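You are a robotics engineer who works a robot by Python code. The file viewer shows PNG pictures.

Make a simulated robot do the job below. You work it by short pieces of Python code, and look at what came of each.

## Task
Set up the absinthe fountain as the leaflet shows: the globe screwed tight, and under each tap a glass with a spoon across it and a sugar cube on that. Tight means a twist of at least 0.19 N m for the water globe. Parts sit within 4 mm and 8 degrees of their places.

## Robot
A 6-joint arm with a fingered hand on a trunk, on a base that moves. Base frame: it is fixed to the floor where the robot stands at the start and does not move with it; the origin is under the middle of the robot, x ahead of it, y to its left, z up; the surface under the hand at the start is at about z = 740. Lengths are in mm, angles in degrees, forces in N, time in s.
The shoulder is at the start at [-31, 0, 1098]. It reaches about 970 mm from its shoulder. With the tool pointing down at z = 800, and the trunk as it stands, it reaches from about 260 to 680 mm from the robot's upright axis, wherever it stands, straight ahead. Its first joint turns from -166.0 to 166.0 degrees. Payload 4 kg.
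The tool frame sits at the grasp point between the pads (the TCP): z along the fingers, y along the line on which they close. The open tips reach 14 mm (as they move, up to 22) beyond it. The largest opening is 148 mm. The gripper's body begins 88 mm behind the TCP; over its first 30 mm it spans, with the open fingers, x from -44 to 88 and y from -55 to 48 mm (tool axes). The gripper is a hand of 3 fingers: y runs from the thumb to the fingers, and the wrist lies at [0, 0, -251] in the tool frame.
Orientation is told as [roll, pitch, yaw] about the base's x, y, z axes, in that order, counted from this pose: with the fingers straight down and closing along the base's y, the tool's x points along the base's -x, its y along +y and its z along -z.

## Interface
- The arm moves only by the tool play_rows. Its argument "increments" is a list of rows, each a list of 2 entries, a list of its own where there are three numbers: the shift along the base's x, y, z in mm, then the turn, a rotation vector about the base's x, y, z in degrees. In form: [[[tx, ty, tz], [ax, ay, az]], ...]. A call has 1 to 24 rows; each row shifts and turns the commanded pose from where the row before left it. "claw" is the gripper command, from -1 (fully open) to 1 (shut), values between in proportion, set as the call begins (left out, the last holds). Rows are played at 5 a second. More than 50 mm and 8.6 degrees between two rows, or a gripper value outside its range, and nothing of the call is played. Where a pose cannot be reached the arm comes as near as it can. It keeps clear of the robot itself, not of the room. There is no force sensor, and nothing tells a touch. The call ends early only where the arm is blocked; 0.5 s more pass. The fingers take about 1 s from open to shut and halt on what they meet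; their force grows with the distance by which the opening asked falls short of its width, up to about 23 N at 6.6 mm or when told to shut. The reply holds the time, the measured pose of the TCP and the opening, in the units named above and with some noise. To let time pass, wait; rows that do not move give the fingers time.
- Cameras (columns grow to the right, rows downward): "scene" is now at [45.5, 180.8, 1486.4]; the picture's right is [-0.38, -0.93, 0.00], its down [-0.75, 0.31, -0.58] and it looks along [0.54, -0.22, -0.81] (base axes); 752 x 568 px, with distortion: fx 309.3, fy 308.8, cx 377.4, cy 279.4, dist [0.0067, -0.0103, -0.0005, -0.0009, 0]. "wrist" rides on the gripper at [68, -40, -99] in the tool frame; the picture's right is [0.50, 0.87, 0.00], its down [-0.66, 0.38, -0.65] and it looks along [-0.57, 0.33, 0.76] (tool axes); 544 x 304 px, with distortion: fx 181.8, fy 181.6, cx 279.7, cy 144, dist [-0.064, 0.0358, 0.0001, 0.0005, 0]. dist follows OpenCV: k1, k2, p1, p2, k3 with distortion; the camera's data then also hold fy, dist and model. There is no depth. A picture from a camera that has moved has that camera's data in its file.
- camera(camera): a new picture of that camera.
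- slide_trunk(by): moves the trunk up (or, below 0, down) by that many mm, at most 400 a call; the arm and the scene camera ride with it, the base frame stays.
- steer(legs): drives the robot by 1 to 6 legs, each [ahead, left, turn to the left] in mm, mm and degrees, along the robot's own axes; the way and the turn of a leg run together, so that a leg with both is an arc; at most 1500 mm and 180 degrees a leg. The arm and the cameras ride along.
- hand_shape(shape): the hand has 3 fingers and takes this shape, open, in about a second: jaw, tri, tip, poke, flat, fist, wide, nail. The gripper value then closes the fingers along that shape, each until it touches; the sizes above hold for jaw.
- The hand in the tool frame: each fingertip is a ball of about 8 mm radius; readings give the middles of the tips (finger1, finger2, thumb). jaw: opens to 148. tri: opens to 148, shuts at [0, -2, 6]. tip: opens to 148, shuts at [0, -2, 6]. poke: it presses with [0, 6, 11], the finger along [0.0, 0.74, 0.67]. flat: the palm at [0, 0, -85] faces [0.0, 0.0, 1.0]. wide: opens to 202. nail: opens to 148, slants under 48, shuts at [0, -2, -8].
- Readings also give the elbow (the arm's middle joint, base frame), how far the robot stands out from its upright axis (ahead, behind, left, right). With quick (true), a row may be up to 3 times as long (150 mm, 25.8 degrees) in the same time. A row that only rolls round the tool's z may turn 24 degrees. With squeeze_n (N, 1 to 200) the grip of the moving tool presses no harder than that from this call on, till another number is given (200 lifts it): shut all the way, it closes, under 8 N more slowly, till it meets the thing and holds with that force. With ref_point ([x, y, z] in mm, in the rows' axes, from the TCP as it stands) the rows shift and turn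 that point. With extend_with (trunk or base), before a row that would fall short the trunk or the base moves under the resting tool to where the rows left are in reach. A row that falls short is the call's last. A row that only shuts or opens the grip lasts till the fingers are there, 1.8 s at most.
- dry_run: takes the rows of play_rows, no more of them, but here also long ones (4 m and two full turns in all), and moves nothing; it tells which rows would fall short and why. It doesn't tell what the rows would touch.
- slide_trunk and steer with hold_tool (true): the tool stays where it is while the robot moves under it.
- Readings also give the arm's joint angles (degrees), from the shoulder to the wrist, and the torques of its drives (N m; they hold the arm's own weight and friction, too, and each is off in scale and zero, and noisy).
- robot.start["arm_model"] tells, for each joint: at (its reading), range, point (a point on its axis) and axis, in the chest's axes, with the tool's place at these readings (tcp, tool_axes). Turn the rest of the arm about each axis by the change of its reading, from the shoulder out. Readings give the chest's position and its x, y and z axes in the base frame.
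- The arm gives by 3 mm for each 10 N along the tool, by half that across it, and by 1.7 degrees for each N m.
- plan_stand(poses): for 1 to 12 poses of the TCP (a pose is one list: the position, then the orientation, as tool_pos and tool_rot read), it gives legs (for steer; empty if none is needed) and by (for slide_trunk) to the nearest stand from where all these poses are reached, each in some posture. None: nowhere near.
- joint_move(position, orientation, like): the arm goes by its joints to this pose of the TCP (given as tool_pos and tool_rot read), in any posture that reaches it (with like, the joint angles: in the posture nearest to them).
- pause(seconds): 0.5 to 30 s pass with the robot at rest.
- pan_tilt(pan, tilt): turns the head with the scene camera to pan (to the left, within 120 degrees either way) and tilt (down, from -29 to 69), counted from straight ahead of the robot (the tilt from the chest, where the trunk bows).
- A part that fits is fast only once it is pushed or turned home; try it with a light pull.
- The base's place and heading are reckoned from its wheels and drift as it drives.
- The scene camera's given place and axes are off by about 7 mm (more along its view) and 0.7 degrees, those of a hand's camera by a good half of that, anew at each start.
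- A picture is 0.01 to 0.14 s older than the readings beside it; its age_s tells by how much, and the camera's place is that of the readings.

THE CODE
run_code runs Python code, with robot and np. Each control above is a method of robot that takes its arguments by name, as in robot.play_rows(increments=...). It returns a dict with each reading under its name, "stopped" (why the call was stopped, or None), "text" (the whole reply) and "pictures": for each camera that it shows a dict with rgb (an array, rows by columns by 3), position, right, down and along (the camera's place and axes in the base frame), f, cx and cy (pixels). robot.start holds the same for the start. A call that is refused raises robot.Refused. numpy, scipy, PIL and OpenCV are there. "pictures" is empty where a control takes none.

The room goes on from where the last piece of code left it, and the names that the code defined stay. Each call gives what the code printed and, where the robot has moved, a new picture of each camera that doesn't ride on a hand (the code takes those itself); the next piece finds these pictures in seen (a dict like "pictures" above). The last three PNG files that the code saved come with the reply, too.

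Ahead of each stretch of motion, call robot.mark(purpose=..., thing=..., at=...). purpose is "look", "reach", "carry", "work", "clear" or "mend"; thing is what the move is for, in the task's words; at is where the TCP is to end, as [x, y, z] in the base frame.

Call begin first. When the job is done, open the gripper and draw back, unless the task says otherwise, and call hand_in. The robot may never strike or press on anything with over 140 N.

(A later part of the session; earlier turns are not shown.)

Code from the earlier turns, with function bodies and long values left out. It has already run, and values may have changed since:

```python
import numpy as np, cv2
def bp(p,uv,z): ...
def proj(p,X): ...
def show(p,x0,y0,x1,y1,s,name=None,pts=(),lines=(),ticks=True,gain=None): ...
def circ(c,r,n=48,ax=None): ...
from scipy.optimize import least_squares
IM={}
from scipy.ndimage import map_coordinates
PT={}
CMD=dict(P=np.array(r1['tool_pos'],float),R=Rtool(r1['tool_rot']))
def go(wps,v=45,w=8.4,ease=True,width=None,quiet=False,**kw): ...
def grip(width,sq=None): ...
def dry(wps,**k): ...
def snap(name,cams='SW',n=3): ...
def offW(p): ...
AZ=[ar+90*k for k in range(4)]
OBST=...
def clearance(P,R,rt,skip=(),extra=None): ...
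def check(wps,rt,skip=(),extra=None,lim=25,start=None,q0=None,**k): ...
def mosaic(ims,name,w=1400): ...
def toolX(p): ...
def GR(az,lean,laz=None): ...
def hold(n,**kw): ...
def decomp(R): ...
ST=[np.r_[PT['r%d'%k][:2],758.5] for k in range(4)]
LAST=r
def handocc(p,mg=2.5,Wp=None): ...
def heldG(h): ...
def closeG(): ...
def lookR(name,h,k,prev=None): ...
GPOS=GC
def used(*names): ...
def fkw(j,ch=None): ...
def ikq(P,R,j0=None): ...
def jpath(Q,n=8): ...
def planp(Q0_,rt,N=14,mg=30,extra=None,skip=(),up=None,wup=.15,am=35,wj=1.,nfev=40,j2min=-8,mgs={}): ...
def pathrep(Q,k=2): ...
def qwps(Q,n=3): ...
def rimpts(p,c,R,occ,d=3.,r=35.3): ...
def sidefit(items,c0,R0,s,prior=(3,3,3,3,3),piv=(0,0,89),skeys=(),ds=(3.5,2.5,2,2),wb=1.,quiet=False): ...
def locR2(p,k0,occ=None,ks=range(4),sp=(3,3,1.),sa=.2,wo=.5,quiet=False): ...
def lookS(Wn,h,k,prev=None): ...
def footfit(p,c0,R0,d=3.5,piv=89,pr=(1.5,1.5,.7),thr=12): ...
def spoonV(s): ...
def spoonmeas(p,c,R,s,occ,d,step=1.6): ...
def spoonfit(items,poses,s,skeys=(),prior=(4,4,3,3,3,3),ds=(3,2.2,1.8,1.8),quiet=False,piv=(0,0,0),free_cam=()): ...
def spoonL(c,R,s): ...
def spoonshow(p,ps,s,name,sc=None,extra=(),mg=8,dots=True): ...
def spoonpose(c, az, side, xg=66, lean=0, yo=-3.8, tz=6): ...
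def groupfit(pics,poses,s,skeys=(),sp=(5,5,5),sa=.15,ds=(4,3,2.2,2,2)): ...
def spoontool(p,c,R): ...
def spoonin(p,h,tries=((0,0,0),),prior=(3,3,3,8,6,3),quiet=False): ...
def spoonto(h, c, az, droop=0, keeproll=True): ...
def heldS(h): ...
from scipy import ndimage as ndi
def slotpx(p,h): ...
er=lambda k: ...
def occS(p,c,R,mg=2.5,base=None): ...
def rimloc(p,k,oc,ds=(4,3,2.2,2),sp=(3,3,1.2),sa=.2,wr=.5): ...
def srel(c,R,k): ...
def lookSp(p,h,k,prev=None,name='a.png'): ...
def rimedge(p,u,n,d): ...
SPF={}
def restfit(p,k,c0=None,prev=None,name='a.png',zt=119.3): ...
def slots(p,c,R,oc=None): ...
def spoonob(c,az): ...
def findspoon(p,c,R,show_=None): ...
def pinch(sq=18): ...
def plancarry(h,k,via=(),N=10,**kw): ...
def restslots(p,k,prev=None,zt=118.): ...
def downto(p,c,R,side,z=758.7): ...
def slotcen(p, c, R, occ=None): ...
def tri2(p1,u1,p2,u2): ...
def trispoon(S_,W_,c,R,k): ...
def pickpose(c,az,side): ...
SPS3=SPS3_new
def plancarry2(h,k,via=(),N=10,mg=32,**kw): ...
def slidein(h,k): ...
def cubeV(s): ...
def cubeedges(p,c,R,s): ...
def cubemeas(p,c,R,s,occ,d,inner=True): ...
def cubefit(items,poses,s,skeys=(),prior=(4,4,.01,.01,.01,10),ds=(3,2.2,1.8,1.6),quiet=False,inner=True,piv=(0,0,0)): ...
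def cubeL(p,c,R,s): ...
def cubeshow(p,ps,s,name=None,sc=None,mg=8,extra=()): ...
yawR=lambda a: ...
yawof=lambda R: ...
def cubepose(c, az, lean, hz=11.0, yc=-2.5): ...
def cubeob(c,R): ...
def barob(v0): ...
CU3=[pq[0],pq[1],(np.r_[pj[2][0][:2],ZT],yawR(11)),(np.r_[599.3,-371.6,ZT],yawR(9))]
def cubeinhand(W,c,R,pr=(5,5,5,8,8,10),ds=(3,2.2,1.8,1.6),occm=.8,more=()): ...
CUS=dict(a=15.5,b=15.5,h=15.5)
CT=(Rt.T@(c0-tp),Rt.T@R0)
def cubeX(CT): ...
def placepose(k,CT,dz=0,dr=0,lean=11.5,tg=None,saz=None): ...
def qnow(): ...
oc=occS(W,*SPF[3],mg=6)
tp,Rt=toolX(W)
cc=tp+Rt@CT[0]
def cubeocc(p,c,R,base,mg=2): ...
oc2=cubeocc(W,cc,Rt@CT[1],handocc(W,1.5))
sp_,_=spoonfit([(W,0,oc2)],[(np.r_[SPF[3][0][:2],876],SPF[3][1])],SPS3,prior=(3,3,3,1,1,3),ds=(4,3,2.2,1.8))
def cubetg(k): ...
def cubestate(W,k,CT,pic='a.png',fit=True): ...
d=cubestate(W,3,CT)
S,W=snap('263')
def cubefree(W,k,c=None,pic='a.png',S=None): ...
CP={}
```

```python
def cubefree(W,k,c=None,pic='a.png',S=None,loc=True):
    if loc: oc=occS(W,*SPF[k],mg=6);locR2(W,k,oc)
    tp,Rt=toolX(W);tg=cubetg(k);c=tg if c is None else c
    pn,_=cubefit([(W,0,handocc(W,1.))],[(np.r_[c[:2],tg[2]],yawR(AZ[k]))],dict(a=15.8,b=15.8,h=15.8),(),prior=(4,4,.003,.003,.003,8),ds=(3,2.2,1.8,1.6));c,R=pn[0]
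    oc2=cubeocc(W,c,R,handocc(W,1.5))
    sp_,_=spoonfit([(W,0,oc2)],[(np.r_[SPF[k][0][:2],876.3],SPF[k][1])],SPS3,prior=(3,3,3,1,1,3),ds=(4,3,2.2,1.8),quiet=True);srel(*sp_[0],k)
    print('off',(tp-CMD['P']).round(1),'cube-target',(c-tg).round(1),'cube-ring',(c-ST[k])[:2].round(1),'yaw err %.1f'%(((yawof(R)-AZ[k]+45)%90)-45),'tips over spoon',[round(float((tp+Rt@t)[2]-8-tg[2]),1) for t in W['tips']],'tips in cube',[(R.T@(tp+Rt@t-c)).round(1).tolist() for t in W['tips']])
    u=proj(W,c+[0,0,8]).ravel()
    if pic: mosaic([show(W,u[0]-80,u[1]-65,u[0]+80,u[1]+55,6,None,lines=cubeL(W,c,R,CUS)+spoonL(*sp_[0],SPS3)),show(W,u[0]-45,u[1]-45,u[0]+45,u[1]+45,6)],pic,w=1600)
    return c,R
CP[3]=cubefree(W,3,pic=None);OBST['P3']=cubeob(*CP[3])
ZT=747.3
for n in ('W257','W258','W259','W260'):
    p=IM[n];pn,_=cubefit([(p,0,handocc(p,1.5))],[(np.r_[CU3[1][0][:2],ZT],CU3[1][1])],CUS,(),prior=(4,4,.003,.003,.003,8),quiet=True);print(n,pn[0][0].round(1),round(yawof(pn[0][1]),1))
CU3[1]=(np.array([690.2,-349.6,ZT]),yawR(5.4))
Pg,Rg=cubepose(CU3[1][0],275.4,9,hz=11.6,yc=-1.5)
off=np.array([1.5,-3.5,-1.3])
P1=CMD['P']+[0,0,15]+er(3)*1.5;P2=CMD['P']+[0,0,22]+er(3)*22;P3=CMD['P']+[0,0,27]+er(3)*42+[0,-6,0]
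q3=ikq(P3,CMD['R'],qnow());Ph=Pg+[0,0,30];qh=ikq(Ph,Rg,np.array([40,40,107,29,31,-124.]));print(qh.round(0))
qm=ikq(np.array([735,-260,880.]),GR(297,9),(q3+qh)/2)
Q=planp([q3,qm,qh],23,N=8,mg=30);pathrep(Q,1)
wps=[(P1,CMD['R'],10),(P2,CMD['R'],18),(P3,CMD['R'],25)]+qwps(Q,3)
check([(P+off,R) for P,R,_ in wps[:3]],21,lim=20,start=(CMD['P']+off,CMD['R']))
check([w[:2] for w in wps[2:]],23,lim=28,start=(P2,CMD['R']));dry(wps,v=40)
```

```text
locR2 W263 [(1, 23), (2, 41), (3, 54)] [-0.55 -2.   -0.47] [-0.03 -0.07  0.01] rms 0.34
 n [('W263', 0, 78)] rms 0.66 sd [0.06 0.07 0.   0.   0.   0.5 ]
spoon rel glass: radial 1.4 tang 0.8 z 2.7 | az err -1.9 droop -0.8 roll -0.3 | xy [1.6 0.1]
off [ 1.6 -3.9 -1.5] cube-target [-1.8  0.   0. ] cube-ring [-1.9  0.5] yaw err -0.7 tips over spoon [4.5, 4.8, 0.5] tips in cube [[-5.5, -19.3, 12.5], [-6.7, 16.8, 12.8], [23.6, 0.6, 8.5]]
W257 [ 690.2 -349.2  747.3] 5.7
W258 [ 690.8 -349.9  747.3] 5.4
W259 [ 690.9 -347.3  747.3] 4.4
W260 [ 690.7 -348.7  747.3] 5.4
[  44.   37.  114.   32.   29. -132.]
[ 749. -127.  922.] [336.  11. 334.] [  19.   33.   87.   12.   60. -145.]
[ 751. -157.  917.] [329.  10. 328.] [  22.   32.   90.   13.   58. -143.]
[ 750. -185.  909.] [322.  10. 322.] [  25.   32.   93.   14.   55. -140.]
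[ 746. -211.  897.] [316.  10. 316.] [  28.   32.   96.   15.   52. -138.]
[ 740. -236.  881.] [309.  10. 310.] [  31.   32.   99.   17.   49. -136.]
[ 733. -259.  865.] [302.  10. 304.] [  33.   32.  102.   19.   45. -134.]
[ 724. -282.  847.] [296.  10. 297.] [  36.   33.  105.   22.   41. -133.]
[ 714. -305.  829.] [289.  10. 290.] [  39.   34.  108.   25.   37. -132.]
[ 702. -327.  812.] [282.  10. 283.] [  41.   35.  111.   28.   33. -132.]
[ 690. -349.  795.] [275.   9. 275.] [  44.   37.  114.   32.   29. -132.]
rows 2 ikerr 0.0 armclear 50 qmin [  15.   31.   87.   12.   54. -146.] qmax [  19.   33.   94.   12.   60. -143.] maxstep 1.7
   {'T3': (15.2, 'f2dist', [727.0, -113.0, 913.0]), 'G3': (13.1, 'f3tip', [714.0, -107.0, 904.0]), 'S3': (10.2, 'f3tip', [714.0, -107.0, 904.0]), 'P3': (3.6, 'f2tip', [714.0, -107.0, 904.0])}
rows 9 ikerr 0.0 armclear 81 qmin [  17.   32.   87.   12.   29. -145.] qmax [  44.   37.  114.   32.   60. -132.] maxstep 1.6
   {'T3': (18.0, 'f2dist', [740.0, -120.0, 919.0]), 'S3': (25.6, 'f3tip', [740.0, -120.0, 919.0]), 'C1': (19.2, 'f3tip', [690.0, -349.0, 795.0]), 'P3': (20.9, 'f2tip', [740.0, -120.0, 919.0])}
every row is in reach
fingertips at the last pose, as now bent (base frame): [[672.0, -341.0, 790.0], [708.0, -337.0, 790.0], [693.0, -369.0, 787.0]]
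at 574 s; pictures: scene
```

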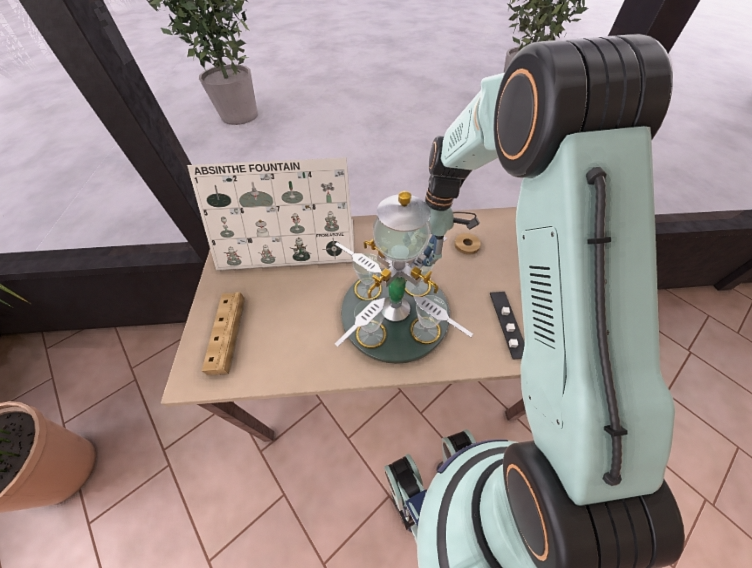

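```python
P1=CMD['P']+[0,0,17]+er(3)*.5
wps[0]=(P1,CMD['R'],9)
r=go(wps[:3],v=25,ease=False)
S,W=snap('264')
CP[3]=cubefree(W,3,CP[3][0])
locR2(S,3,None,sp=(2,2,1),sa=.15,wo=1)
show(S,395,225,455,285,14,'b.png',lines=cubeL(S,*CP[3],CUS));
```

```text
t 575.6 pos [751.8, -127.6, 920.4] rot [10.3, -0.3, 66.1] err [ 2.4 -0.1 -1.4] [-0.19 -0.12 -0.08] w 26.4  
  tips [[18.1, 10.2, 5.9], [-18.0, 9.6, 5.8], [0.4, -20.8, 5.7]] q [18.6, 33.6, 0.0, 86.2, 11.4, 60.0, -145.2] tau [1.11, -20.32, -0.5, -5.65, -0.02, 0.13, 0.0]
locR2 W264 [(0, 8), (1, 23), (2, 61), (3, 43)] [-1.51 -1.54 -0.65] [-0.05 -0.07  0.08] rms 0.22
 n [('W264', 0, 18)] rms 0.67 sd [0.26 0.22 0.   0.   0.   1.98]
spoon rel glass: radial 0.7 tang 1.4 z 2.4 | az err -1.6 droop -1.5 roll -2.1 | xy [1.2 0.9]
off [ 2.  -2.5 -1.4] cube-target [-3.1  0.7  0. ] cube-ring [-3.2  1.2] yaw err -2.2 tips over spoon [31.6, 31.8, 26.3] tips in cube [[41.0, -21.7, 39.6], [38.8, 14.4, 39.8], [70.1, -1.6, 34.3]]
locR2 S264 [(0, 46), (1, 59), (2, 55), (3, 37)] [ 0.52 -0.59 -0.12] [-0.08  0.08  0.03] rms 0.21
at 576 s; pictures: scene, a.png, b.png
```

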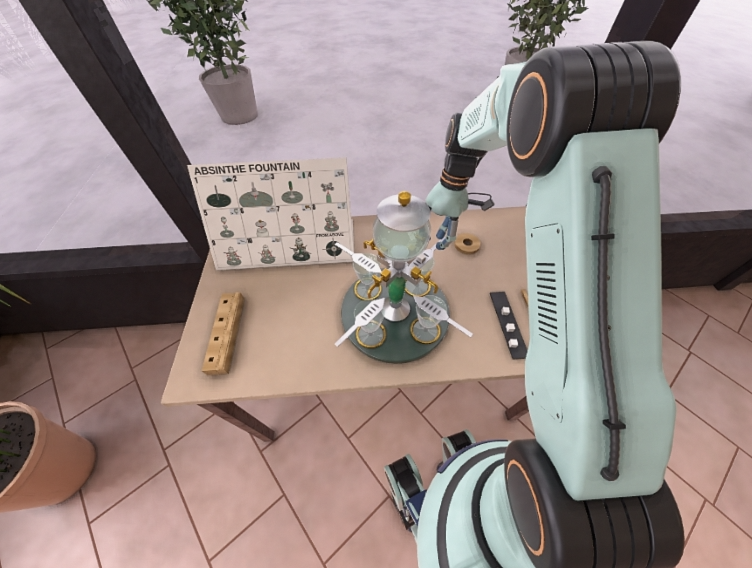

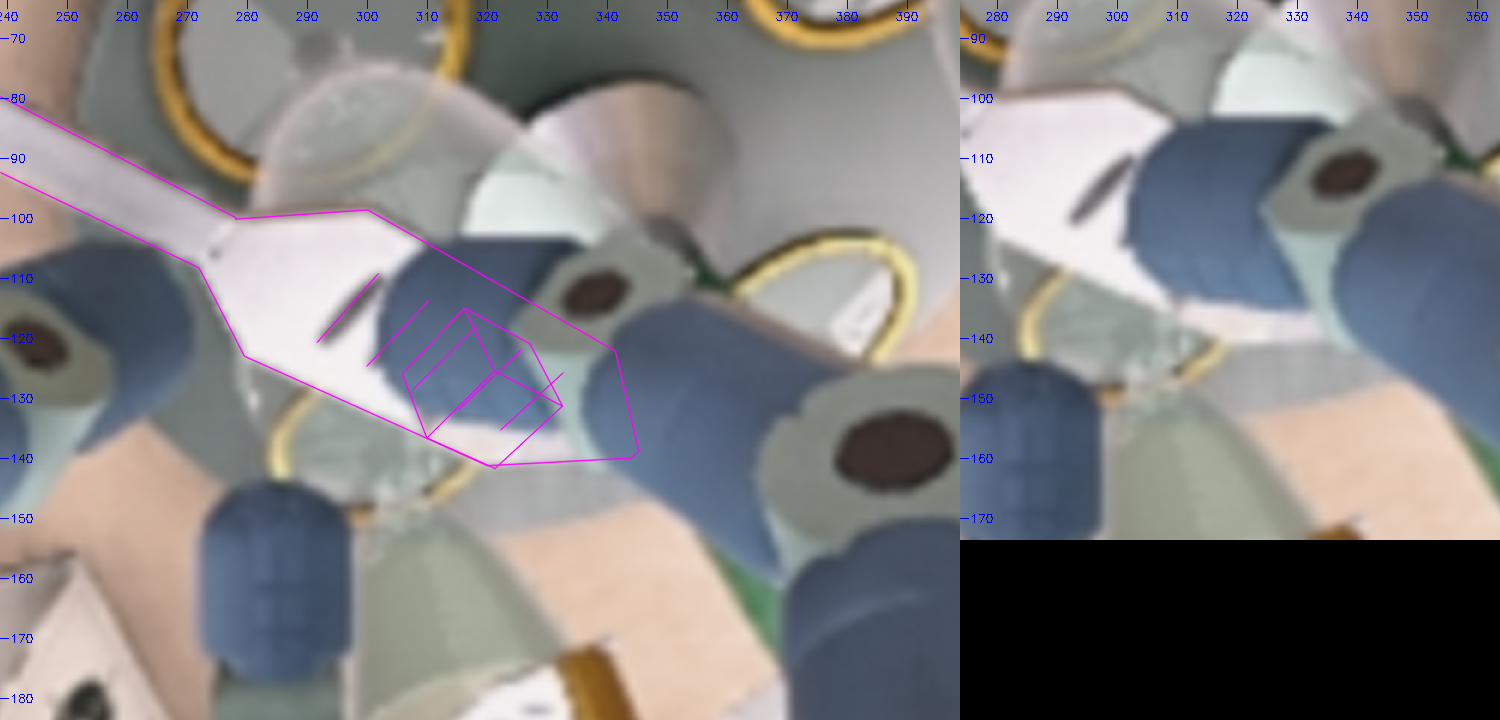

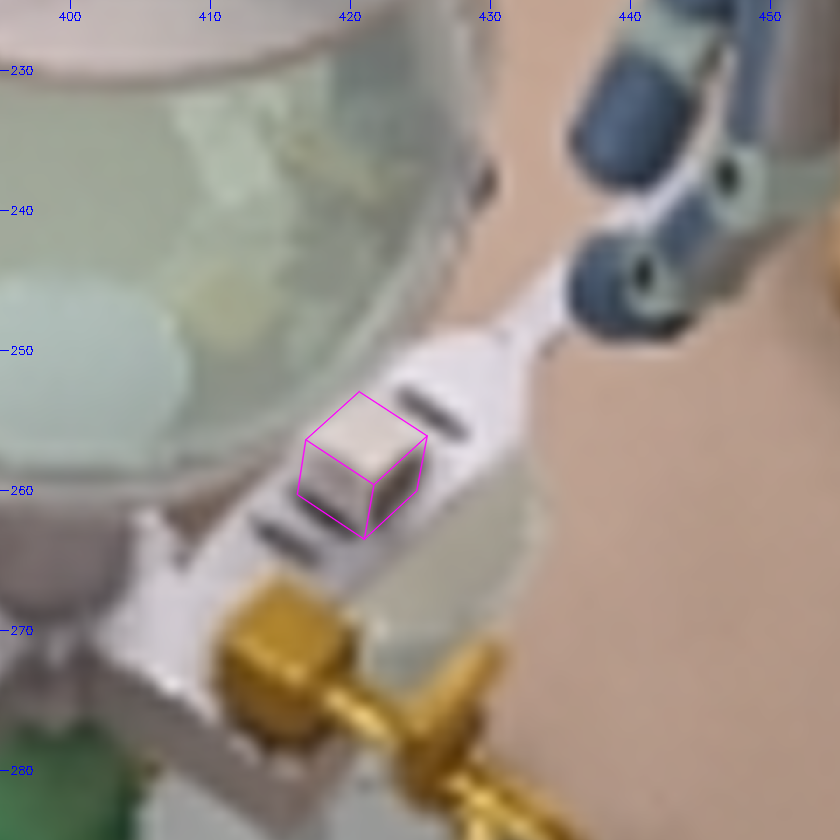

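```python
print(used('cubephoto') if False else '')
def cubephoto(p,bgp,c,R,s=16.,sig=.6,ss=6,pic=None,mgpx=2.,fitz=False):
    # photometric fit of a cube with flat faces over the earlier picture
    sz=dict(a=s,b=s,h=s);V_=cubeV(sz);u=proj(p,c+V_@R.T);lo=np.floor(u.min(0)-5).astype(int);hi=np.ceil(u.max(0)+5).astype(int)
    I=p['rgb'][lo[1]:hi[1],lo[0]:hi[0]].astype(float);h,w=I.shape[:2]
    X,Y=np.meshgrid(np.arange(lo[0],hi[0]),np.arange(lo[1],hi[1]));G=bp(p,np.c_[X.ravel(),Y.ravel()].astype(float),c[2]);ub=proj(bgp,G)
    B=np.stack([map_coordinates(bgp['rgb'][...,i].astype(float),[ub[:,1],ub[:,0]],order=3) for i in range(3)],1).reshape(h,w,3)
    FCS=[(4,5,6,7),(0,1,5,4),(1,2,6,5),(2,3,7,6),(3,0,4,7)]
    gx,gy=np.meshgrid(lo[0]+(np.arange(w*ss)+.5)/ss-.5,lo[1]+(np.arange(h*ss)+.5)/ss-.5)
    def masks(x):
        Rr=yawR(x[2])@R;cc=c+[x[0],x[1],x[4] if fitz else 0];Wv=cc+V_@Rr.T;uu=proj(p,Wv);out=[]
        for f in FCS:
            n=Wv[list(f)].mean(0)-(cc+[0,0,s/2])
            if n@(p['position']-Wv[f[0]])<=0: continue
            q=uu[list(f)];sg=np.sign(np.cross(np.r_[q[1]-q[0],0],np.r_[q[2]-q[1],0])[2]);m=np.ones_like(gx)
            for i in range(4):
                e=q[(i+1)%4]-q[i];e=e/np.linalg.norm(e);m=m*np.clip(sg*(e[0]*(gy-q[i][1])-e[1]*(gx-q[i][0]))*ss+.5,0,1)
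            out.append(ndi.gaussian_filter(m,abs(x[3])*ss).reshape(h,ss,w,ss).mean((1,3)))
        return out
    M0=sum(masks([0,0,0,sig,0]));wt=ndi.binary_dilation(M0>.3,iterations=int(mgpx))
    def f(x,ret=False):
        ms=masks(x);T=1-sum(ms);xx,yy=(X-X.mean())/w,(Y-Y.mean())/h;res=[];im=[]
        for i in range(3):
            A=np.stack([m for m in ms]+[m*yy for m in ms]+[T*B[...,i],T*B[...,i]*xx,T*B[...,i]*yy],-1);co=np.linalg.lstsq(A[wt],I[...,i][wt],rcond=None)[0];im.append(A@co);res.append((im[-1]-I[...,i])[wt])
        return np.stack(im,-1) if ret else np.r_[np.concatenate(res)/6,x[0]/5,x[1]/5,x[2]/10,(x[3]-sig)/.1,x[4]/2]
    so=least_squares(f,[0,0,0,sig,0],loss='soft_l1',diff_step=None,x_scale=[1,1,3,.1,1]);x=so.x
    if pic:
        z=lambda a:cv2.resize(np.clip(a,0,255).astype(np.uint8),None,fx=18,fy=18,interpolation=cv2.INTER_CUBIC);mosaic([z(I),z(f(x,True)),z(B)],pic,w=1600)
    cubephoto.rms=np.sqrt(np.mean(so.fun**2))*6;cubephoto.sig=x[3]
    return c+[x[0],x[1],x[4] if fitz else 0],yawR(x[2])@R
bgp=IM['S260'];locR2(bgp,3,None,sp=(2,2,1),sa=.15,wo=1)
c,R=cubephoto(S,bgp,cubetg(3)+[-1.8,0,0],yawR(AZ[3]),pic='a.png');print(c.round(1),(c-ST[3]).round(1),((yawof(R)-AZ[3]+45)%90)-45,cubephoto.rms,cubephoto.sig)
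uS,dS=slotcen(bgp,np.r_[SPF[3][0][:2],876.7],SPF[3][1]);Xs=bp(bgp,uS,876.7);print('spoon',Xs.round(1),(Xs-ST[3]).round(1),'cube-spoon',(c-Xs).round(1))
```

```text
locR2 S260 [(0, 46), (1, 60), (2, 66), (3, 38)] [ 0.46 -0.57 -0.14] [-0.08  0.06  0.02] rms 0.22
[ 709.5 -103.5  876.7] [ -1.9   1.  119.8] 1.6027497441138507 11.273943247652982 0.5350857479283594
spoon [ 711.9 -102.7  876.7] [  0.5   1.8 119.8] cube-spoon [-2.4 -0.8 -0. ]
at 576 s; pictures: a.png
```

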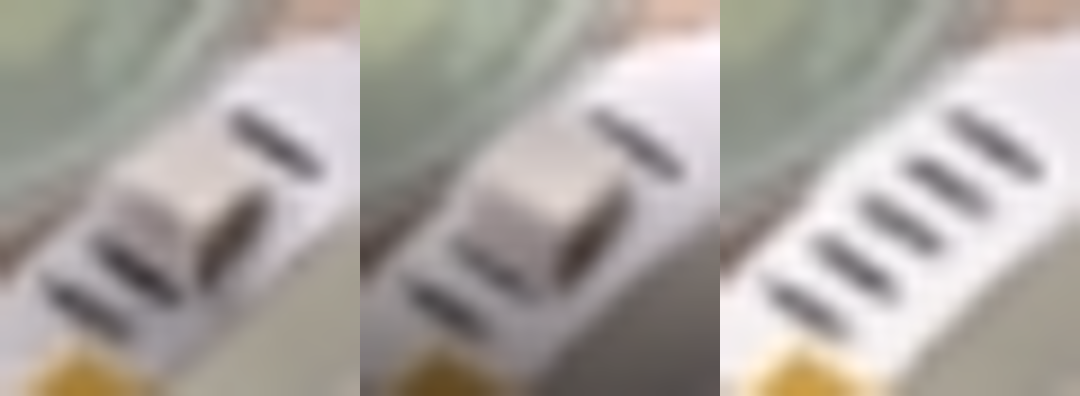

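```python
CP[3]=(np.array([709.6,-103.9,876.7]),yawR(AZ[3]));OBST['P3']=cubeob(*CP[3])
robot.mark(purpose='reach',thing='sugar cube',at=Pg.round(0).tolist())
r=go(wps[3:],v=40,width=30)
S,W=snap('265');occ=handocc(W,1.5)
for k in (2,3): CU3[k]=(np.r_[CU3[k][0][:2],ZT],CU3[k][1])
pn,_=cubefit([(W,0,occ),(W,1,occ)],CU3[1:3],CUS,(),prior=(5,5,.003,.003,.003,8),ds=(3.5,3,2,1.8,1.6))
print([(c.round(1),round(yawof(R),1)) for c,R in pn],offW(W))
pz,_=cubefit([(W,0,occ),(W,1,occ)],pn,dict(a=15.85,b=15.85,h=15.85),(),prior=(5,5,5,.003,.003,8),ds=(1.8,1.6))
print([(c.round(1),round(yawof(R),1)) for c,R in pz])
show(W,200,10,370,170,6,'a.png',lines=[l for c,R in pn for l in cubeL(W,c,R,CUS)]);
```

```text
t 577.9 pos [690.9, -351.7, 794.9] rot [9.0, -0.2, 5.5] err [ 0.7 -2.6 -0.2] [ 0.01 -0.22  0.12] w 30.5  
  tips [[19.8, 10.9, 6.3], [-19.8, 10.4, 6.1], [0.2, -22.7, 4.8]] q [44.0, 36.9, 0.0, 113.5, 32.3, 29.1, -132.6] tau [2.3, -17.3, -0.22, -3.67, -0.04, 0.09, 0.0]
 n [('W265', 0, 99), ('W265', 1, 135)] rms 0.75 sd [0.06 0.07 0.   0.   0.   0.51]
[(array([ 690.7, -350. ,  747.3]), np.float64(5.8)), (array([ 642.4, -363.5,  747.3]), np.float64(12.7))] [ 0.97 -2.27 -0.46]
 n [('W265', 0, 98), ('W265', 1, 141)] rms 0.53 sd [0.24 0.28 0.55 0.   0.   0.47]
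[(array([ 690.6, -350.2,  747.6]), np.float64(5.6)), (array([ 642.3, -363.9,  748.3]), np.float64(12.4))]
at 578 s; pictures: scene, a.png
```

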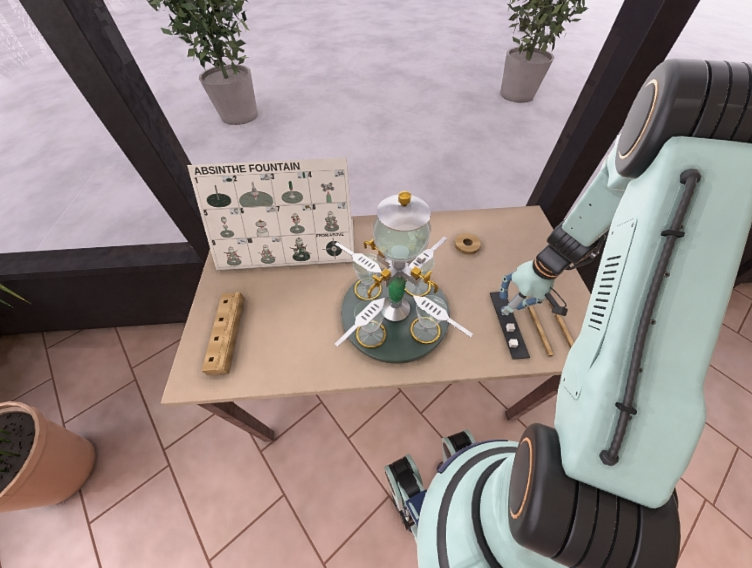

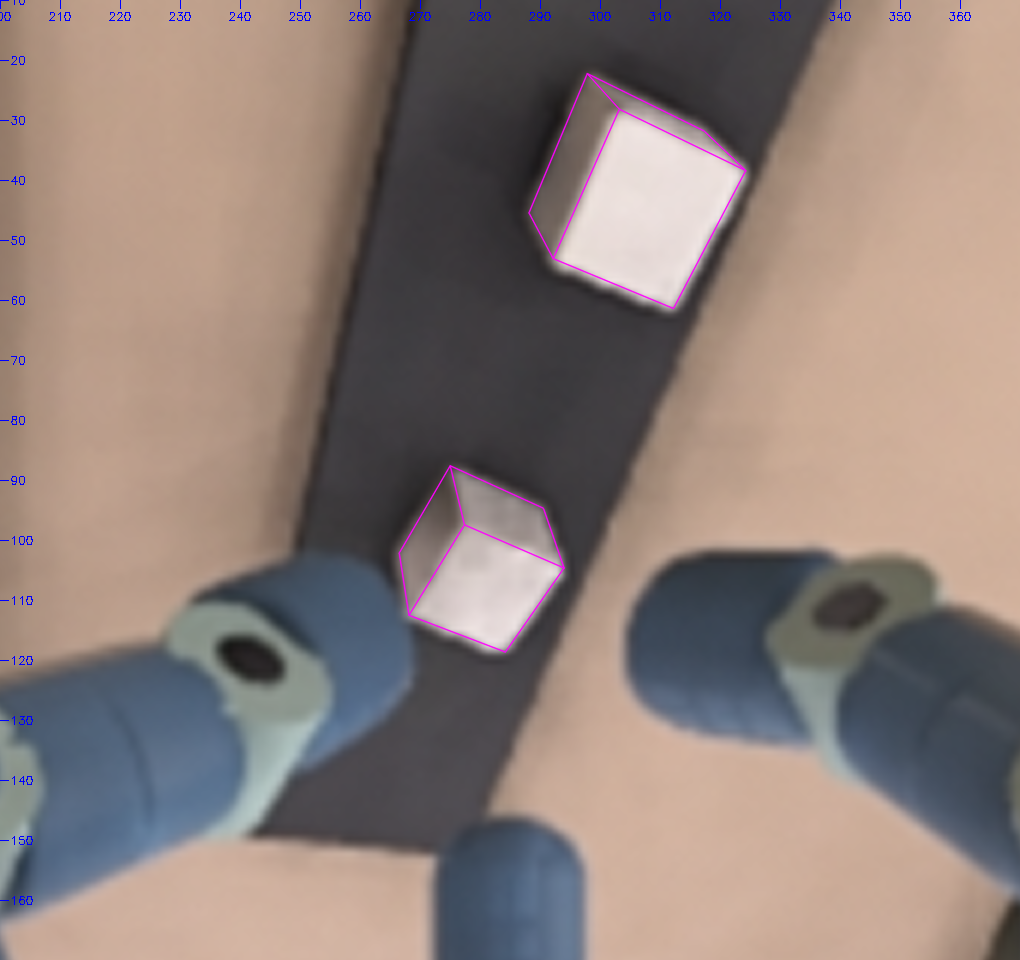

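```python
CU3[1]=(np.array([690.6,-350.1,ZT]),yawR(5.6));CU3[2]=(np.array([642.4,-363.6,ZT]),yawR(12.5))
for k in (1,2,3): OBST['C%d'%k]=cubeob(*CU3[k])
Pg,Rg=cubepose(CU3[1][0],275.6,9,hz=11.4,yc=-1.2);of=np.array([1.0,-1.3,-.5]);Pc=Pg-of;Pc[2]=764.5;print(Pg,Pc)
r=go([(Pc+[0,0,14],Rg),(Pc,Rg)],v=12)
S,W=snap('266')
c0,R0=cubeinhand(W,*CU3[1],pr=(5,5,5,.003,.003,8))
mosaic([show(W,230,80,340,180,7,None,lines=cubeL(W,c0,R0,CUS))],'a.png',w=1500)
```

```text
[ 690.58 -349.85  764.81] [ 689.58 -348.55  764.5 ]
t 579.1 pos [690.2, -348.9, 764.0] rot [8.9, -0.2, 5.6] err [ 0.6 -0.3 -0.5] [-0.09 -0.23  0.02] w 30.5  
  tips [[19.8, 10.9, 6.3], [-19.8, 10.4, 6.1], [0.3, -21.3, 5.6]] q [43.4, 41.1, 0.0, 112.6, 35.5, 26.2, -135.8] tau [1.45, -16.87, -0.25, -2.72, -0.04, 0.08, -0.01]
 n [('W266', 0, 100)] rms 0.30 sd [0.19 0.22 0.34 0.   0.   0.53]
 cube [ 689.8 -350.5  749.6] yaw 5.3 up [-0.  0.] in tool [ 0.9 -1.7  6.5] tips in cube [[-19.0, 12.4, 10.1], [20.6, 11.9, 10.2], [0.6, -19.5, 5.8]]
at 579 s; pictures: scene, a.png
```

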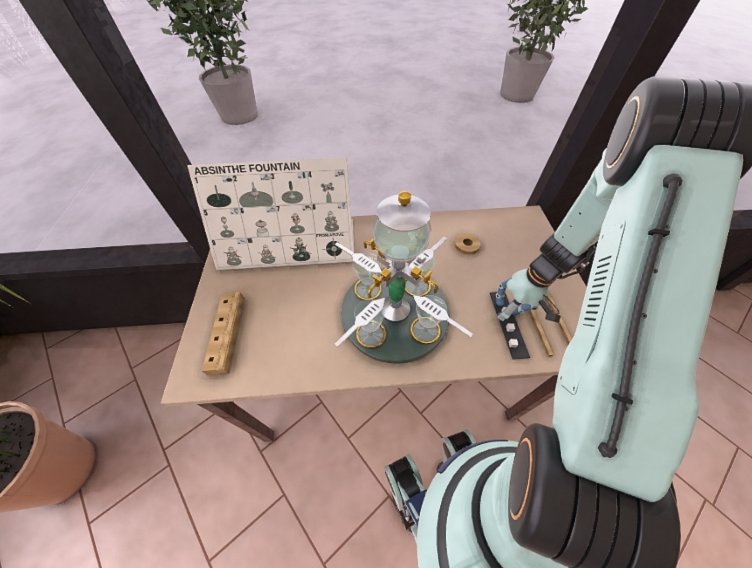

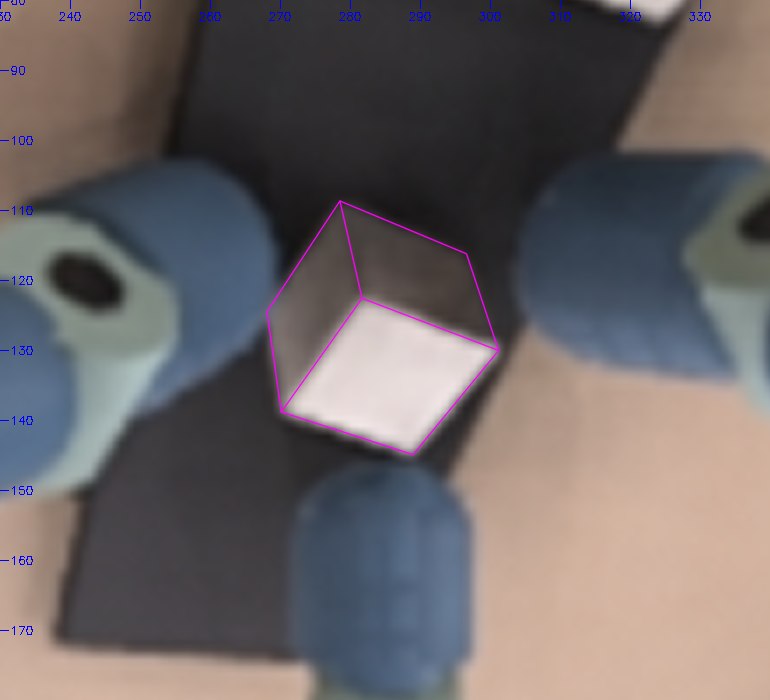

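```python
r=grip(0,3)
r=hold(1)
OBST.pop('C1',None)
robot.mark(purpose='carry',thing='sugar cube',at=(cubetg(2)+[0,0,17]).round(0).tolist())
assert 15<r['width']<22
r=go([(CMD['P']+[0,0,25],CMD['R'])],v=12)
S,W=snap('267');tp,Rt=toolX(W);CT0=CT
c0,R0=cubeinhand(W,tp+Rt@CT[0],Rt@CT[1])
mosaic([show(W,240,85,330,175,8,None,lines=cubeL(W,c0,R0,CUS)),show(W,240,85,330,175,8,None)],'a.png',w=1500)
```

```text
t 580.2 pos [689.9, -349.4, 764.2] rot [8.9, -0.1, 5.6] err [ 0.3 -0.8 -0.3] [-0.1  -0.13  0.02] w 18.4  
  tips [[14.0, 7.9, 6.0], [-15.3, 7.9, 6.7], [-0.6, -16.5, 5.1]] q [43.4, 41.1, 0.0, 112.7, 35.6, 26.2, -135.9] tau [2.66, -17.6, -0.5, -3.68, 0.13, 0.16, -0.05]
t 580.6 pos [690.0, -349.5, 764.4] rot [8.9, -0.2, 5.6] err [ 0.4 -0.9 -0.1] [-0.09 -0.23  0.02] w 17.5  
  tips [[14.0, 7.9, 6.0], [-15.3, 7.9, 6.7], [-0.6, -16.5, 5.1]] q [43.4, 41.1, 0.0, 112.7, 35.7, 26.2, -135.9] tau [2.01, -18.37, -0.28, -3.53, 0.01, 0.13, -0.01]
t 581.8 pos [690.7, -350.5, 788.8] rot [8.9, -0.2, 5.6] err [ 1.1 -1.9 -0.7] [-0.09 -0.23  0.02] w 17.4  
  tips [[14.0, 7.9, 6.0], [-15.3, 7.9, 6.7], [0.4, -16.4, 6.0]] q [43.8, 37.6, 0.0, 113.6, 32.9, 28.4, -133.1] tau [2.39, -17.36, -0.47, -3.93, 0.0, 0.22, -0.02]
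 n [('W267', 0, 65)] rms 0.67 sd [0.38 0.47 0.69 0.8  0.51 0.7 ]
 cube [ 692.6 -347.2  770.9] yaw 5.3 up [ 1.3 -6.3] in tool [-2.1  0.9  9.1] tips in cube [[-16.1, 6.8, 11.2], [13.2, 6.9, 10.9], [-2.5, -17.5, 10.3]]
at 582 s; pictures: scene, a.png
```

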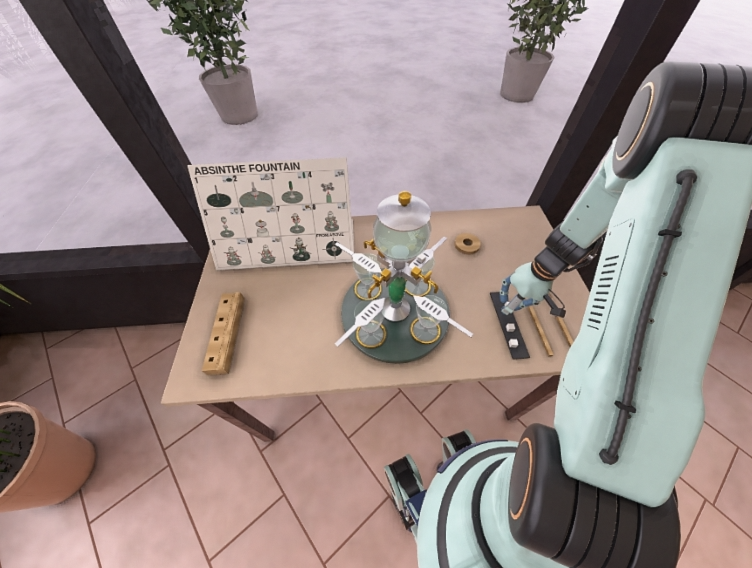

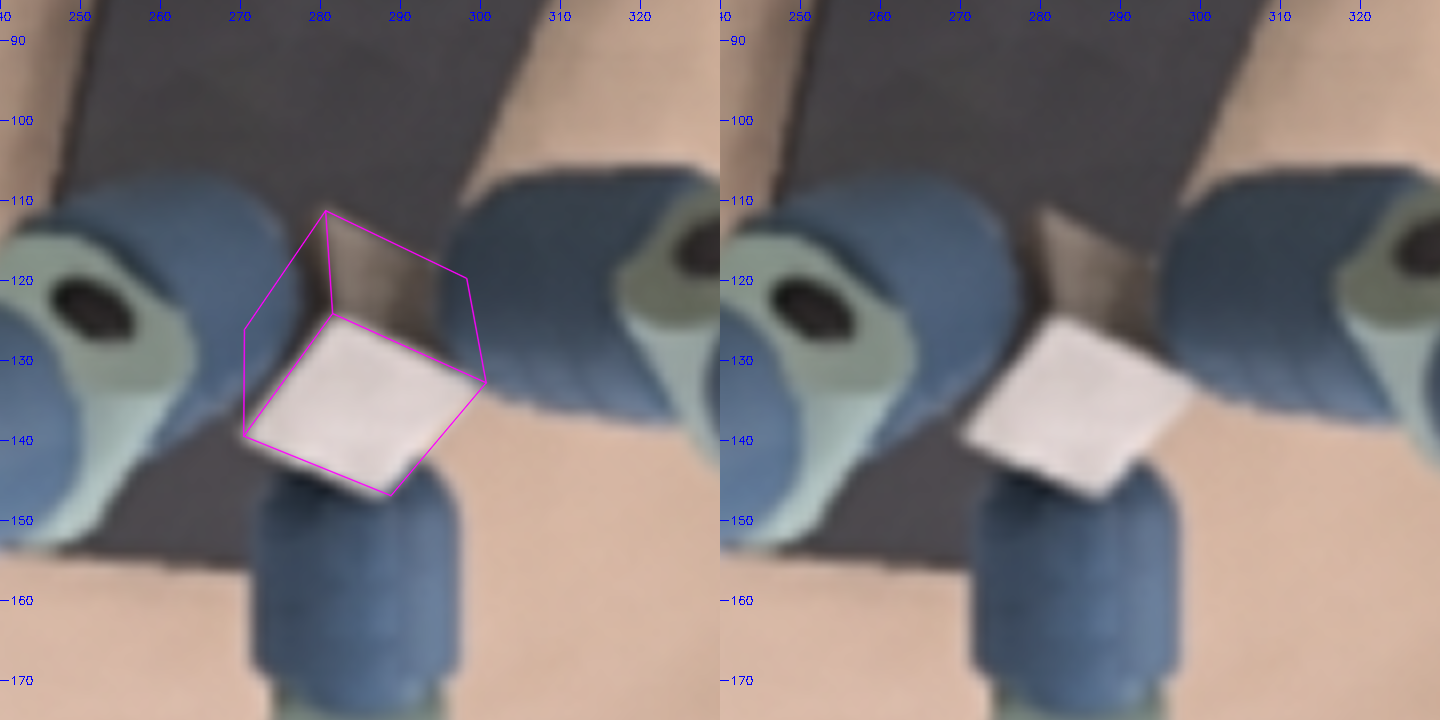

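```python
def getCT(W,c,R):
    tp,Rt=toolX(W);cm=Rt.T@(c+R@[0,0,7.9]-tp);cam=Rt.T@(W['position']-tp);v=(cm-cam)/np.linalg.norm(cm-cam);T=W['tips'];Rk=Rt.T@R
    ex=Rk[:,np.argmax(abs(Rk[0]))];t=(((T[0]+T[1])/2-cm)@ex)/(v@ex);t=np.clip(t*.75,-3,3);cm=cm+v*t
    print('depth shift %.1f'%t,'centre in tool',cm.round(1));return cm-Rk@[0,0,7.9],Rk
CT=getCT(W,c0,R0)
k=2
def hoverpose(k,CT,hth,dr,lean=10.,th=None):
    # thumb bottom hth above the spoon
    P,R=placepose(k,CT,0,dr,lean,tg=cubetg(k));th=np.array(LAST['fingertips'][2]) if th is None else th
    return P+[0,0,cubetg(k)[2]+hth+8-(P+R@th)[2]],R
Pp,Rp=hoverpose(k,CT,9,1.5);Pa,Ra=hoverpose(k,CT,23,40)
Pf,Rf=hoverpose(k,CT,1.8,1.5);print(Pf,{n:(round(float(d),1),str(l)) for n,(d,l) in clearance(Pf,Rf,17,(),None).items() if d<25})
q0=ikq(CMD['P'],CMD['R'],qnow());print(q0.round(0))
qa=ikq(Pa,Ra,np.array([10,10,120,10,40,-80.]));print(qa.round(0))
qm=ikq(np.array([625,-275,880.]),GR(262,9),(q0+qa)/2)
Q=planp([q0,qm,qa],17,N=8,mg=30,extra=cubeX(CT));pathrep(Q,1)
wps=qwps(Q,3)+[(Pp+er(k)*12+[0,0,3],Rp),(Pp,Rp)]
check(wps,17,extra=cubeX(CT),lim=28,v=35);dry(wps,v=35)
```

```text
depth shift -2.2 centre in tool [-1.   0.2  7.5]
[ 574.65 -153.22  895.26] {'T2': (5.8, 'palm'), 'G2': (5.7, 'f3tip'), 'S2': (2.3, 'f3tip')}
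[  44.   37.  114.   33.   28. -133.]
[ 18.   4. 141.  28.  22. -71.]
[ 690. -349.  790.] [276.   9. 276.] [  44.   37.  114.   33.   28. -133.]
[ 679. -334.  812.] [272.   8. 273.] [  42.   33.  118.   32.   28. -127.]
[ 668. -320.  834.] [269.   8. 269.] [  40.   28.  121.   30.   28. -120.]
[ 656. -305.  855.] [265.   8. 264.] [  38.   24.  124.   29.   28. -114.]
[ 643. -290.  874.] [262.   8. 258.] [  36.   20.  127.   28.   28. -107.]
[ 629. -274.  891.] [258.   8. 251.] [  34.   15.  130.   27.   27. -100.]
[ 614. -257.  905.] [255.   8. 246.] [ 31.  11. 133.  26.  27. -93.]
[ 598. -238.  915.] [251.   9. 242.] [ 28.   8. 135.  26.  26. -86.]
[ 579. -215.  920.] [248.   9. 241.] [ 24.   5. 138.  26.  24. -79.]
[ 558. -188.  917.] [244.  10. 244.] [ 18.   4. 141.  28.  22. -71.]
rows 10 ikerr 0.0 armclear 51 qmin [  13.    4.  116.   26.   20. -131.] qmax [ 43.  35. 140.  32.  28. -65.] maxstep 3.2
   {'globe': (26.5, 'palm', [575.0, -153.0, 902.0]), 'T2': (13.0, 'palm', [575.0, -153.0, 902.0]), 'G2': (10.3, 'held', [575.0, -153.0, 902.0]), 'S2': (6.9, 'held', [575.0, -153.0, 902.0])}
every row is in reach
fingertips at the last pose, as now bent (base frame): [[567.0, -140.0, 897.0], [593.0, -153.0, 897.0], [569.0, -167.0, 893.0]]
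at 582 s; pictures: scene
```

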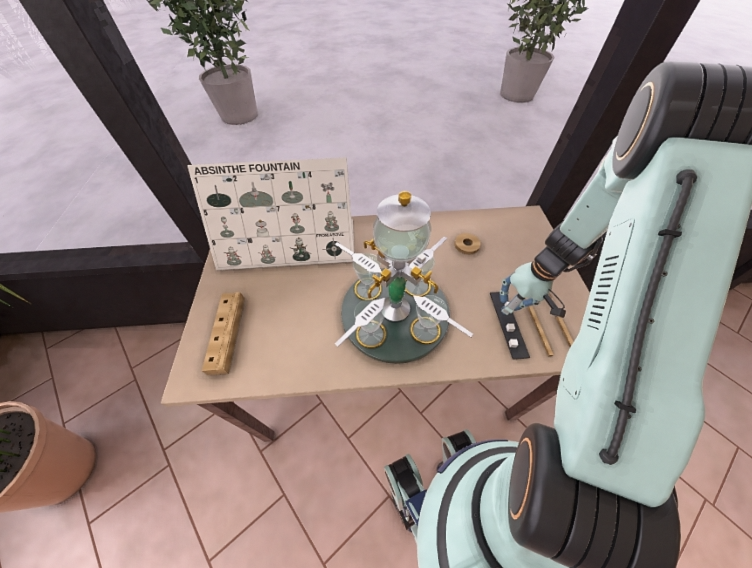

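```python
def speeds(wps,of=(0,0,0),v=35):
    of=np.array(of,float);n=len(wps)
    return [(P-of*min(1,max(0,(i-n+14)/10)),R,v if i<n-8 else (24 if i<n-2 else 13)) for i,(P,R) in enumerate(wps)]
r=go(speeds(wps,(1.2,-2,-1)),v=35)
S,W=snap('268');tp,Rt=toolX(W)
c0,R0=cubeinhand(W,tp+Rt@CT[0],Rt@CT[1])
d=cubestate(W,2,CT)
```

```text
t 584.9 pos [574.0, -151.7, 903.6] rot [9.7, -0.1, -25.8] err [ 0.5 -0.5  0.1] [-0.28  0.08  0.36] w 17.2  
  tips [[13.5, 6.8, 5.4], [-14.1, 7.4, 6.4], [0.4, -16.4, 6.0]] q [13.2, 9.1, 0.0, 136.1, 24.9, 20.4, -64.2] tau [0.24, -11.81, -0.17, -4.33, 0.08, -0.01, -0.09]
 n [('W268', 0, 57)] rms 0.74 sd [0.59 0.22 0.73 0.71 0.68 0.72]
 cube [ 577.2 -150.   885.3] yaw -24.6 up [-2.9 -5.5] in tool [-2.3  1.3  9.7] tips in cube [[-15.6, 5.7, 12.7], [12.0, 5.6, 11.6], [-3.1, -17.8, 10.6]]
locR2 W268 [(0, 35), (1, 44), (2, 52)] [ 0.07 -0.4  -0.59] [ 0.09 -0.01 -0.03] rms 0.35
spoon rel glass: radial -0.1 tang -2.2 z 1.6 | az err -0.2 droop 0.2 roll 2.4 | xy [-1.9  1.1]
off [-0.1 -1.6 -1.7] cube-target [-1.9 -0.9 10. ] lowest corner 8.9 yaw err 0.2 tips over spoon [13.0, 12.1, 8.5] spoon-target [-1.7  1.  -1.3]
at 585 s; pictures: scene, a.png
```

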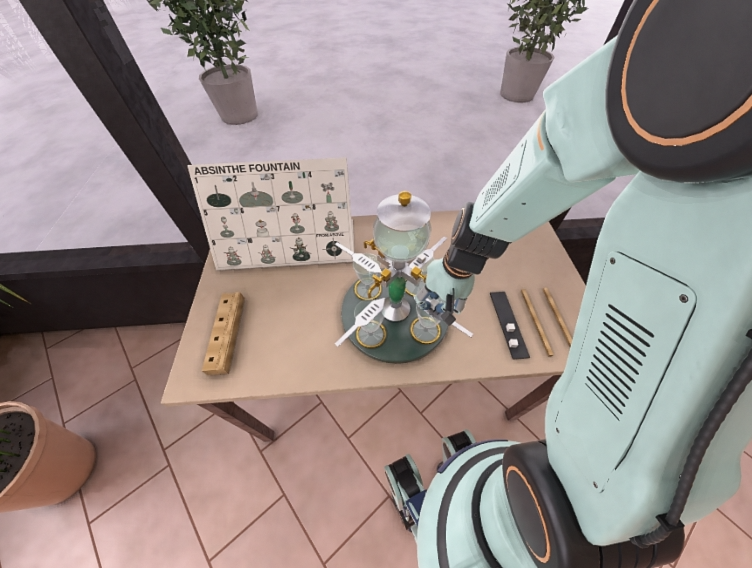

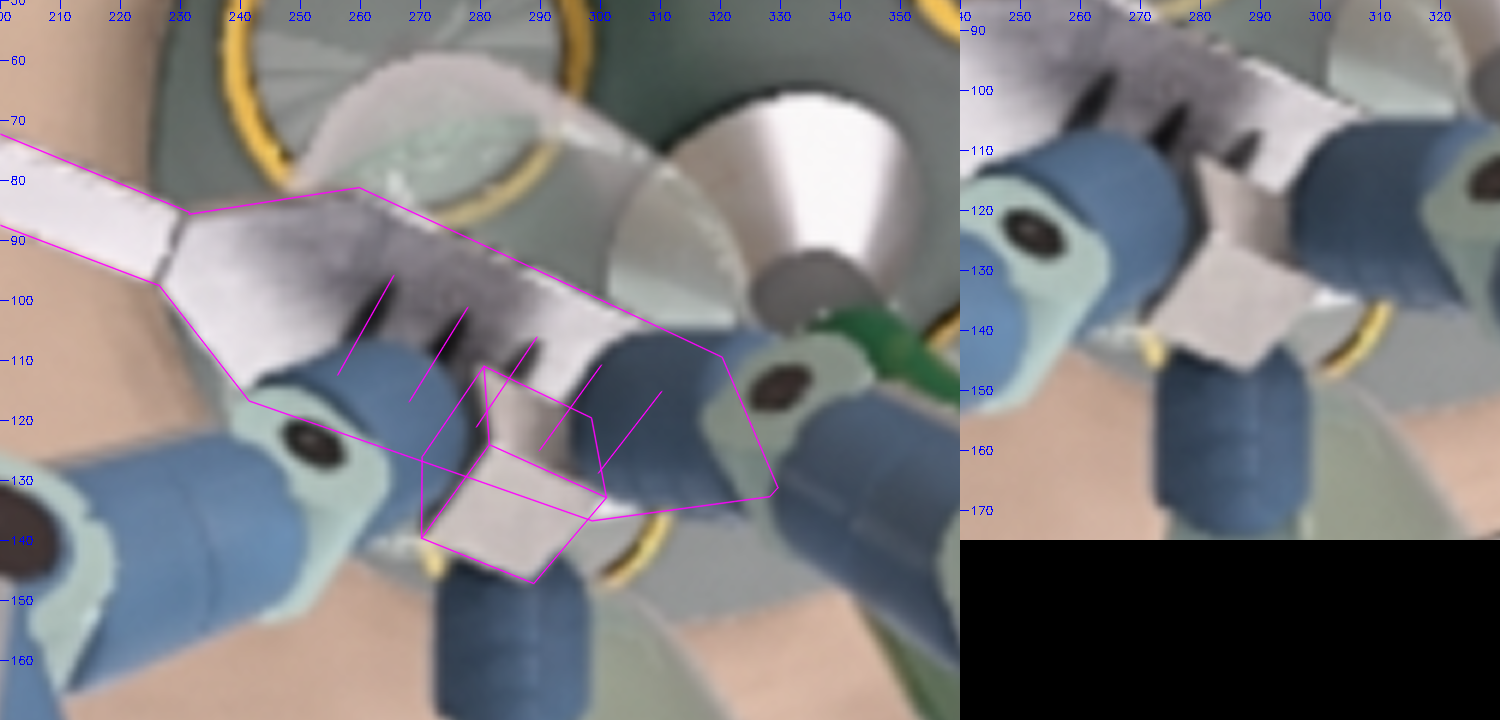

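```python
r=go([(CMD['P']+[0.1,0.2,-6.8],CMD['R'])],v=4)
S,W=snap('269');d=cubestate(W,2,CT)
```

```text
t 585.6 pos [575.4, -151.8, 898.0] rot [9.7, -0.1, -25.8] err [ 1.8 -0.8  1.3] [-0.28  0.08  0.36] w 17.0  
  tips [[13.9, 7.9, 5.9], [-14.1, 7.4, 6.4], [0.4, -16.4, 6.0]] q [13.2, 10.1, 0.0, 136.1, 26.4, 19.4, -65.7] tau [1.13, -11.67, -0.36, -3.97, 0.15, -0.05, -0.11]
locR2 W269 [(0, 34), (1, 41), (2, 51)] [ 0.36 -2.05 -1.43] [ 0.04 -0.07 -0.05] rms 0.36
spoon rel glass: radial -0.1 tang -2.3 z 2.2 | az err 0.2 droop -0.1 roll 2.8 | xy [-2.   1.1]
off [ 1.4 -1.5 -0.4] cube-target [-0.4 -0.7  4.5] lowest corner 3.4 yaw err 0.2 tips over spoon [7.1, 6.6, 2.9] spoon-target [-1.8  1.1 -0.7]
at 586 s; pictures: scene, a.png
```

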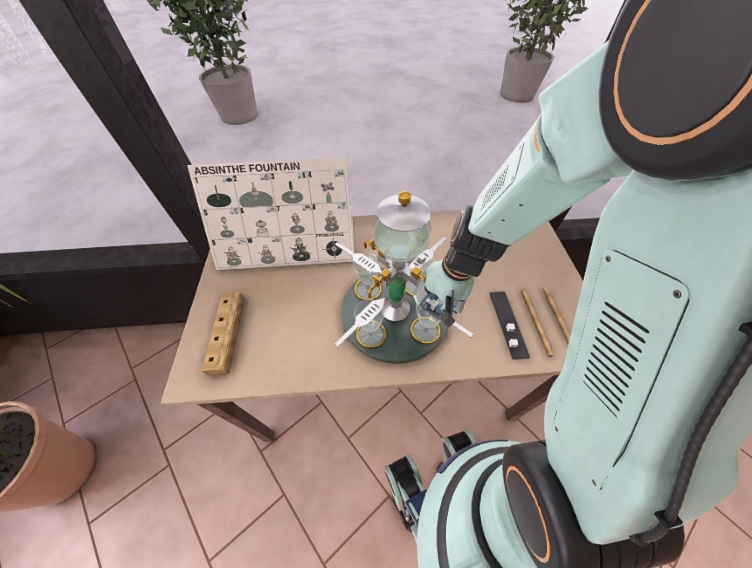

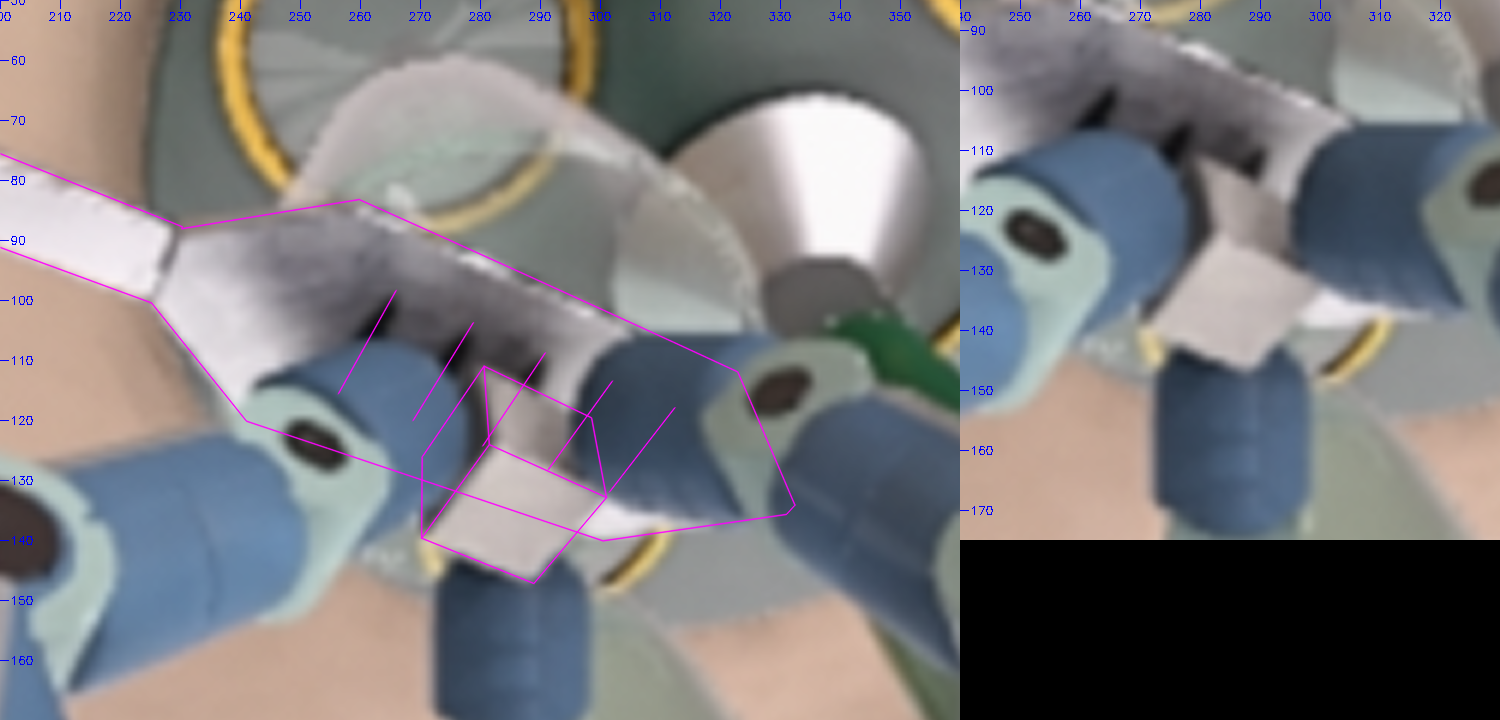

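```python
r=go([(CMD['P']+[-1.4,-0.2,-1.4],CMD['R'])],v=4)
robot.mark(purpose='clear',thing='sugar cube',at=(CMD['P']+er(2)*40+[0,0,28]).round(0).tolist())
r=grip(26,200)
S,W=snap('270')
CP[2]=cubefree(W,2)
```

```text
t 586.2 pos [573.3, -153.6, 894.8] rot [9.8, -0.1, -25.8] err [ 1.1 -2.4 -0.5] [-0.19  0.03  0.36] w 17.0  
  tips [[13.9, 7.9, 5.9], [-14.1, 7.4, 6.4], [0.4, -16.4, 6.0]] q [13.4, 10.2, 0.0, 136.5, 27.0, 19.0, -66.6] tau [0.69, -12.36, -0.34, -4.44, -0.01, 0.0, -0.06]
t 587.3 pos [573.3, -153.6, 894.9] rot [9.8, -0.1, -25.8] err [ 1.1 -2.4 -0.4] [-0.19  0.03  0.36] w 26.0  
  tips [[19.3, 9.4, 6.1], [-18.5, 10.1, 5.6], [0.3, -19.7, 5.1]] q [13.4, 10.2, 0.0, 136.5, 27.0, 19.0, -66.5] tau [0.62, -12.1, -0.12, -4.07, 0.08, -0.05, -0.09]
locR2 W270 [(0, 27), (1, 43), (2, 54)] [ 1.33 -0.37 -0.97] [ 0.01 -0.09 -0.02] rms 0.37
 n [('W270', 0, 93)] rms 0.90 sd [0.07 0.06 0.   0.   0.   0.45]
spoon rel glass: radial -0.6 tang -2.3 z 2.2 | az err -0.1 droop 0.5 roll 2.6 | xy [-1.8  1.5]
off [ 1.2 -2.9 -1.2] cube-target [-2.5 -2.1 -0. ] cube-ring [-2.7 -2.1] yaw err -4.8 tips over spoon [5.0, 5.6, 1.0] tips in cube [[-6.2, -20.2, 13.0], [-10.2, 17.4, 13.6], [20.8, 1.3, 9.0]]
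at 587 s; pictures: scene, a.png
```

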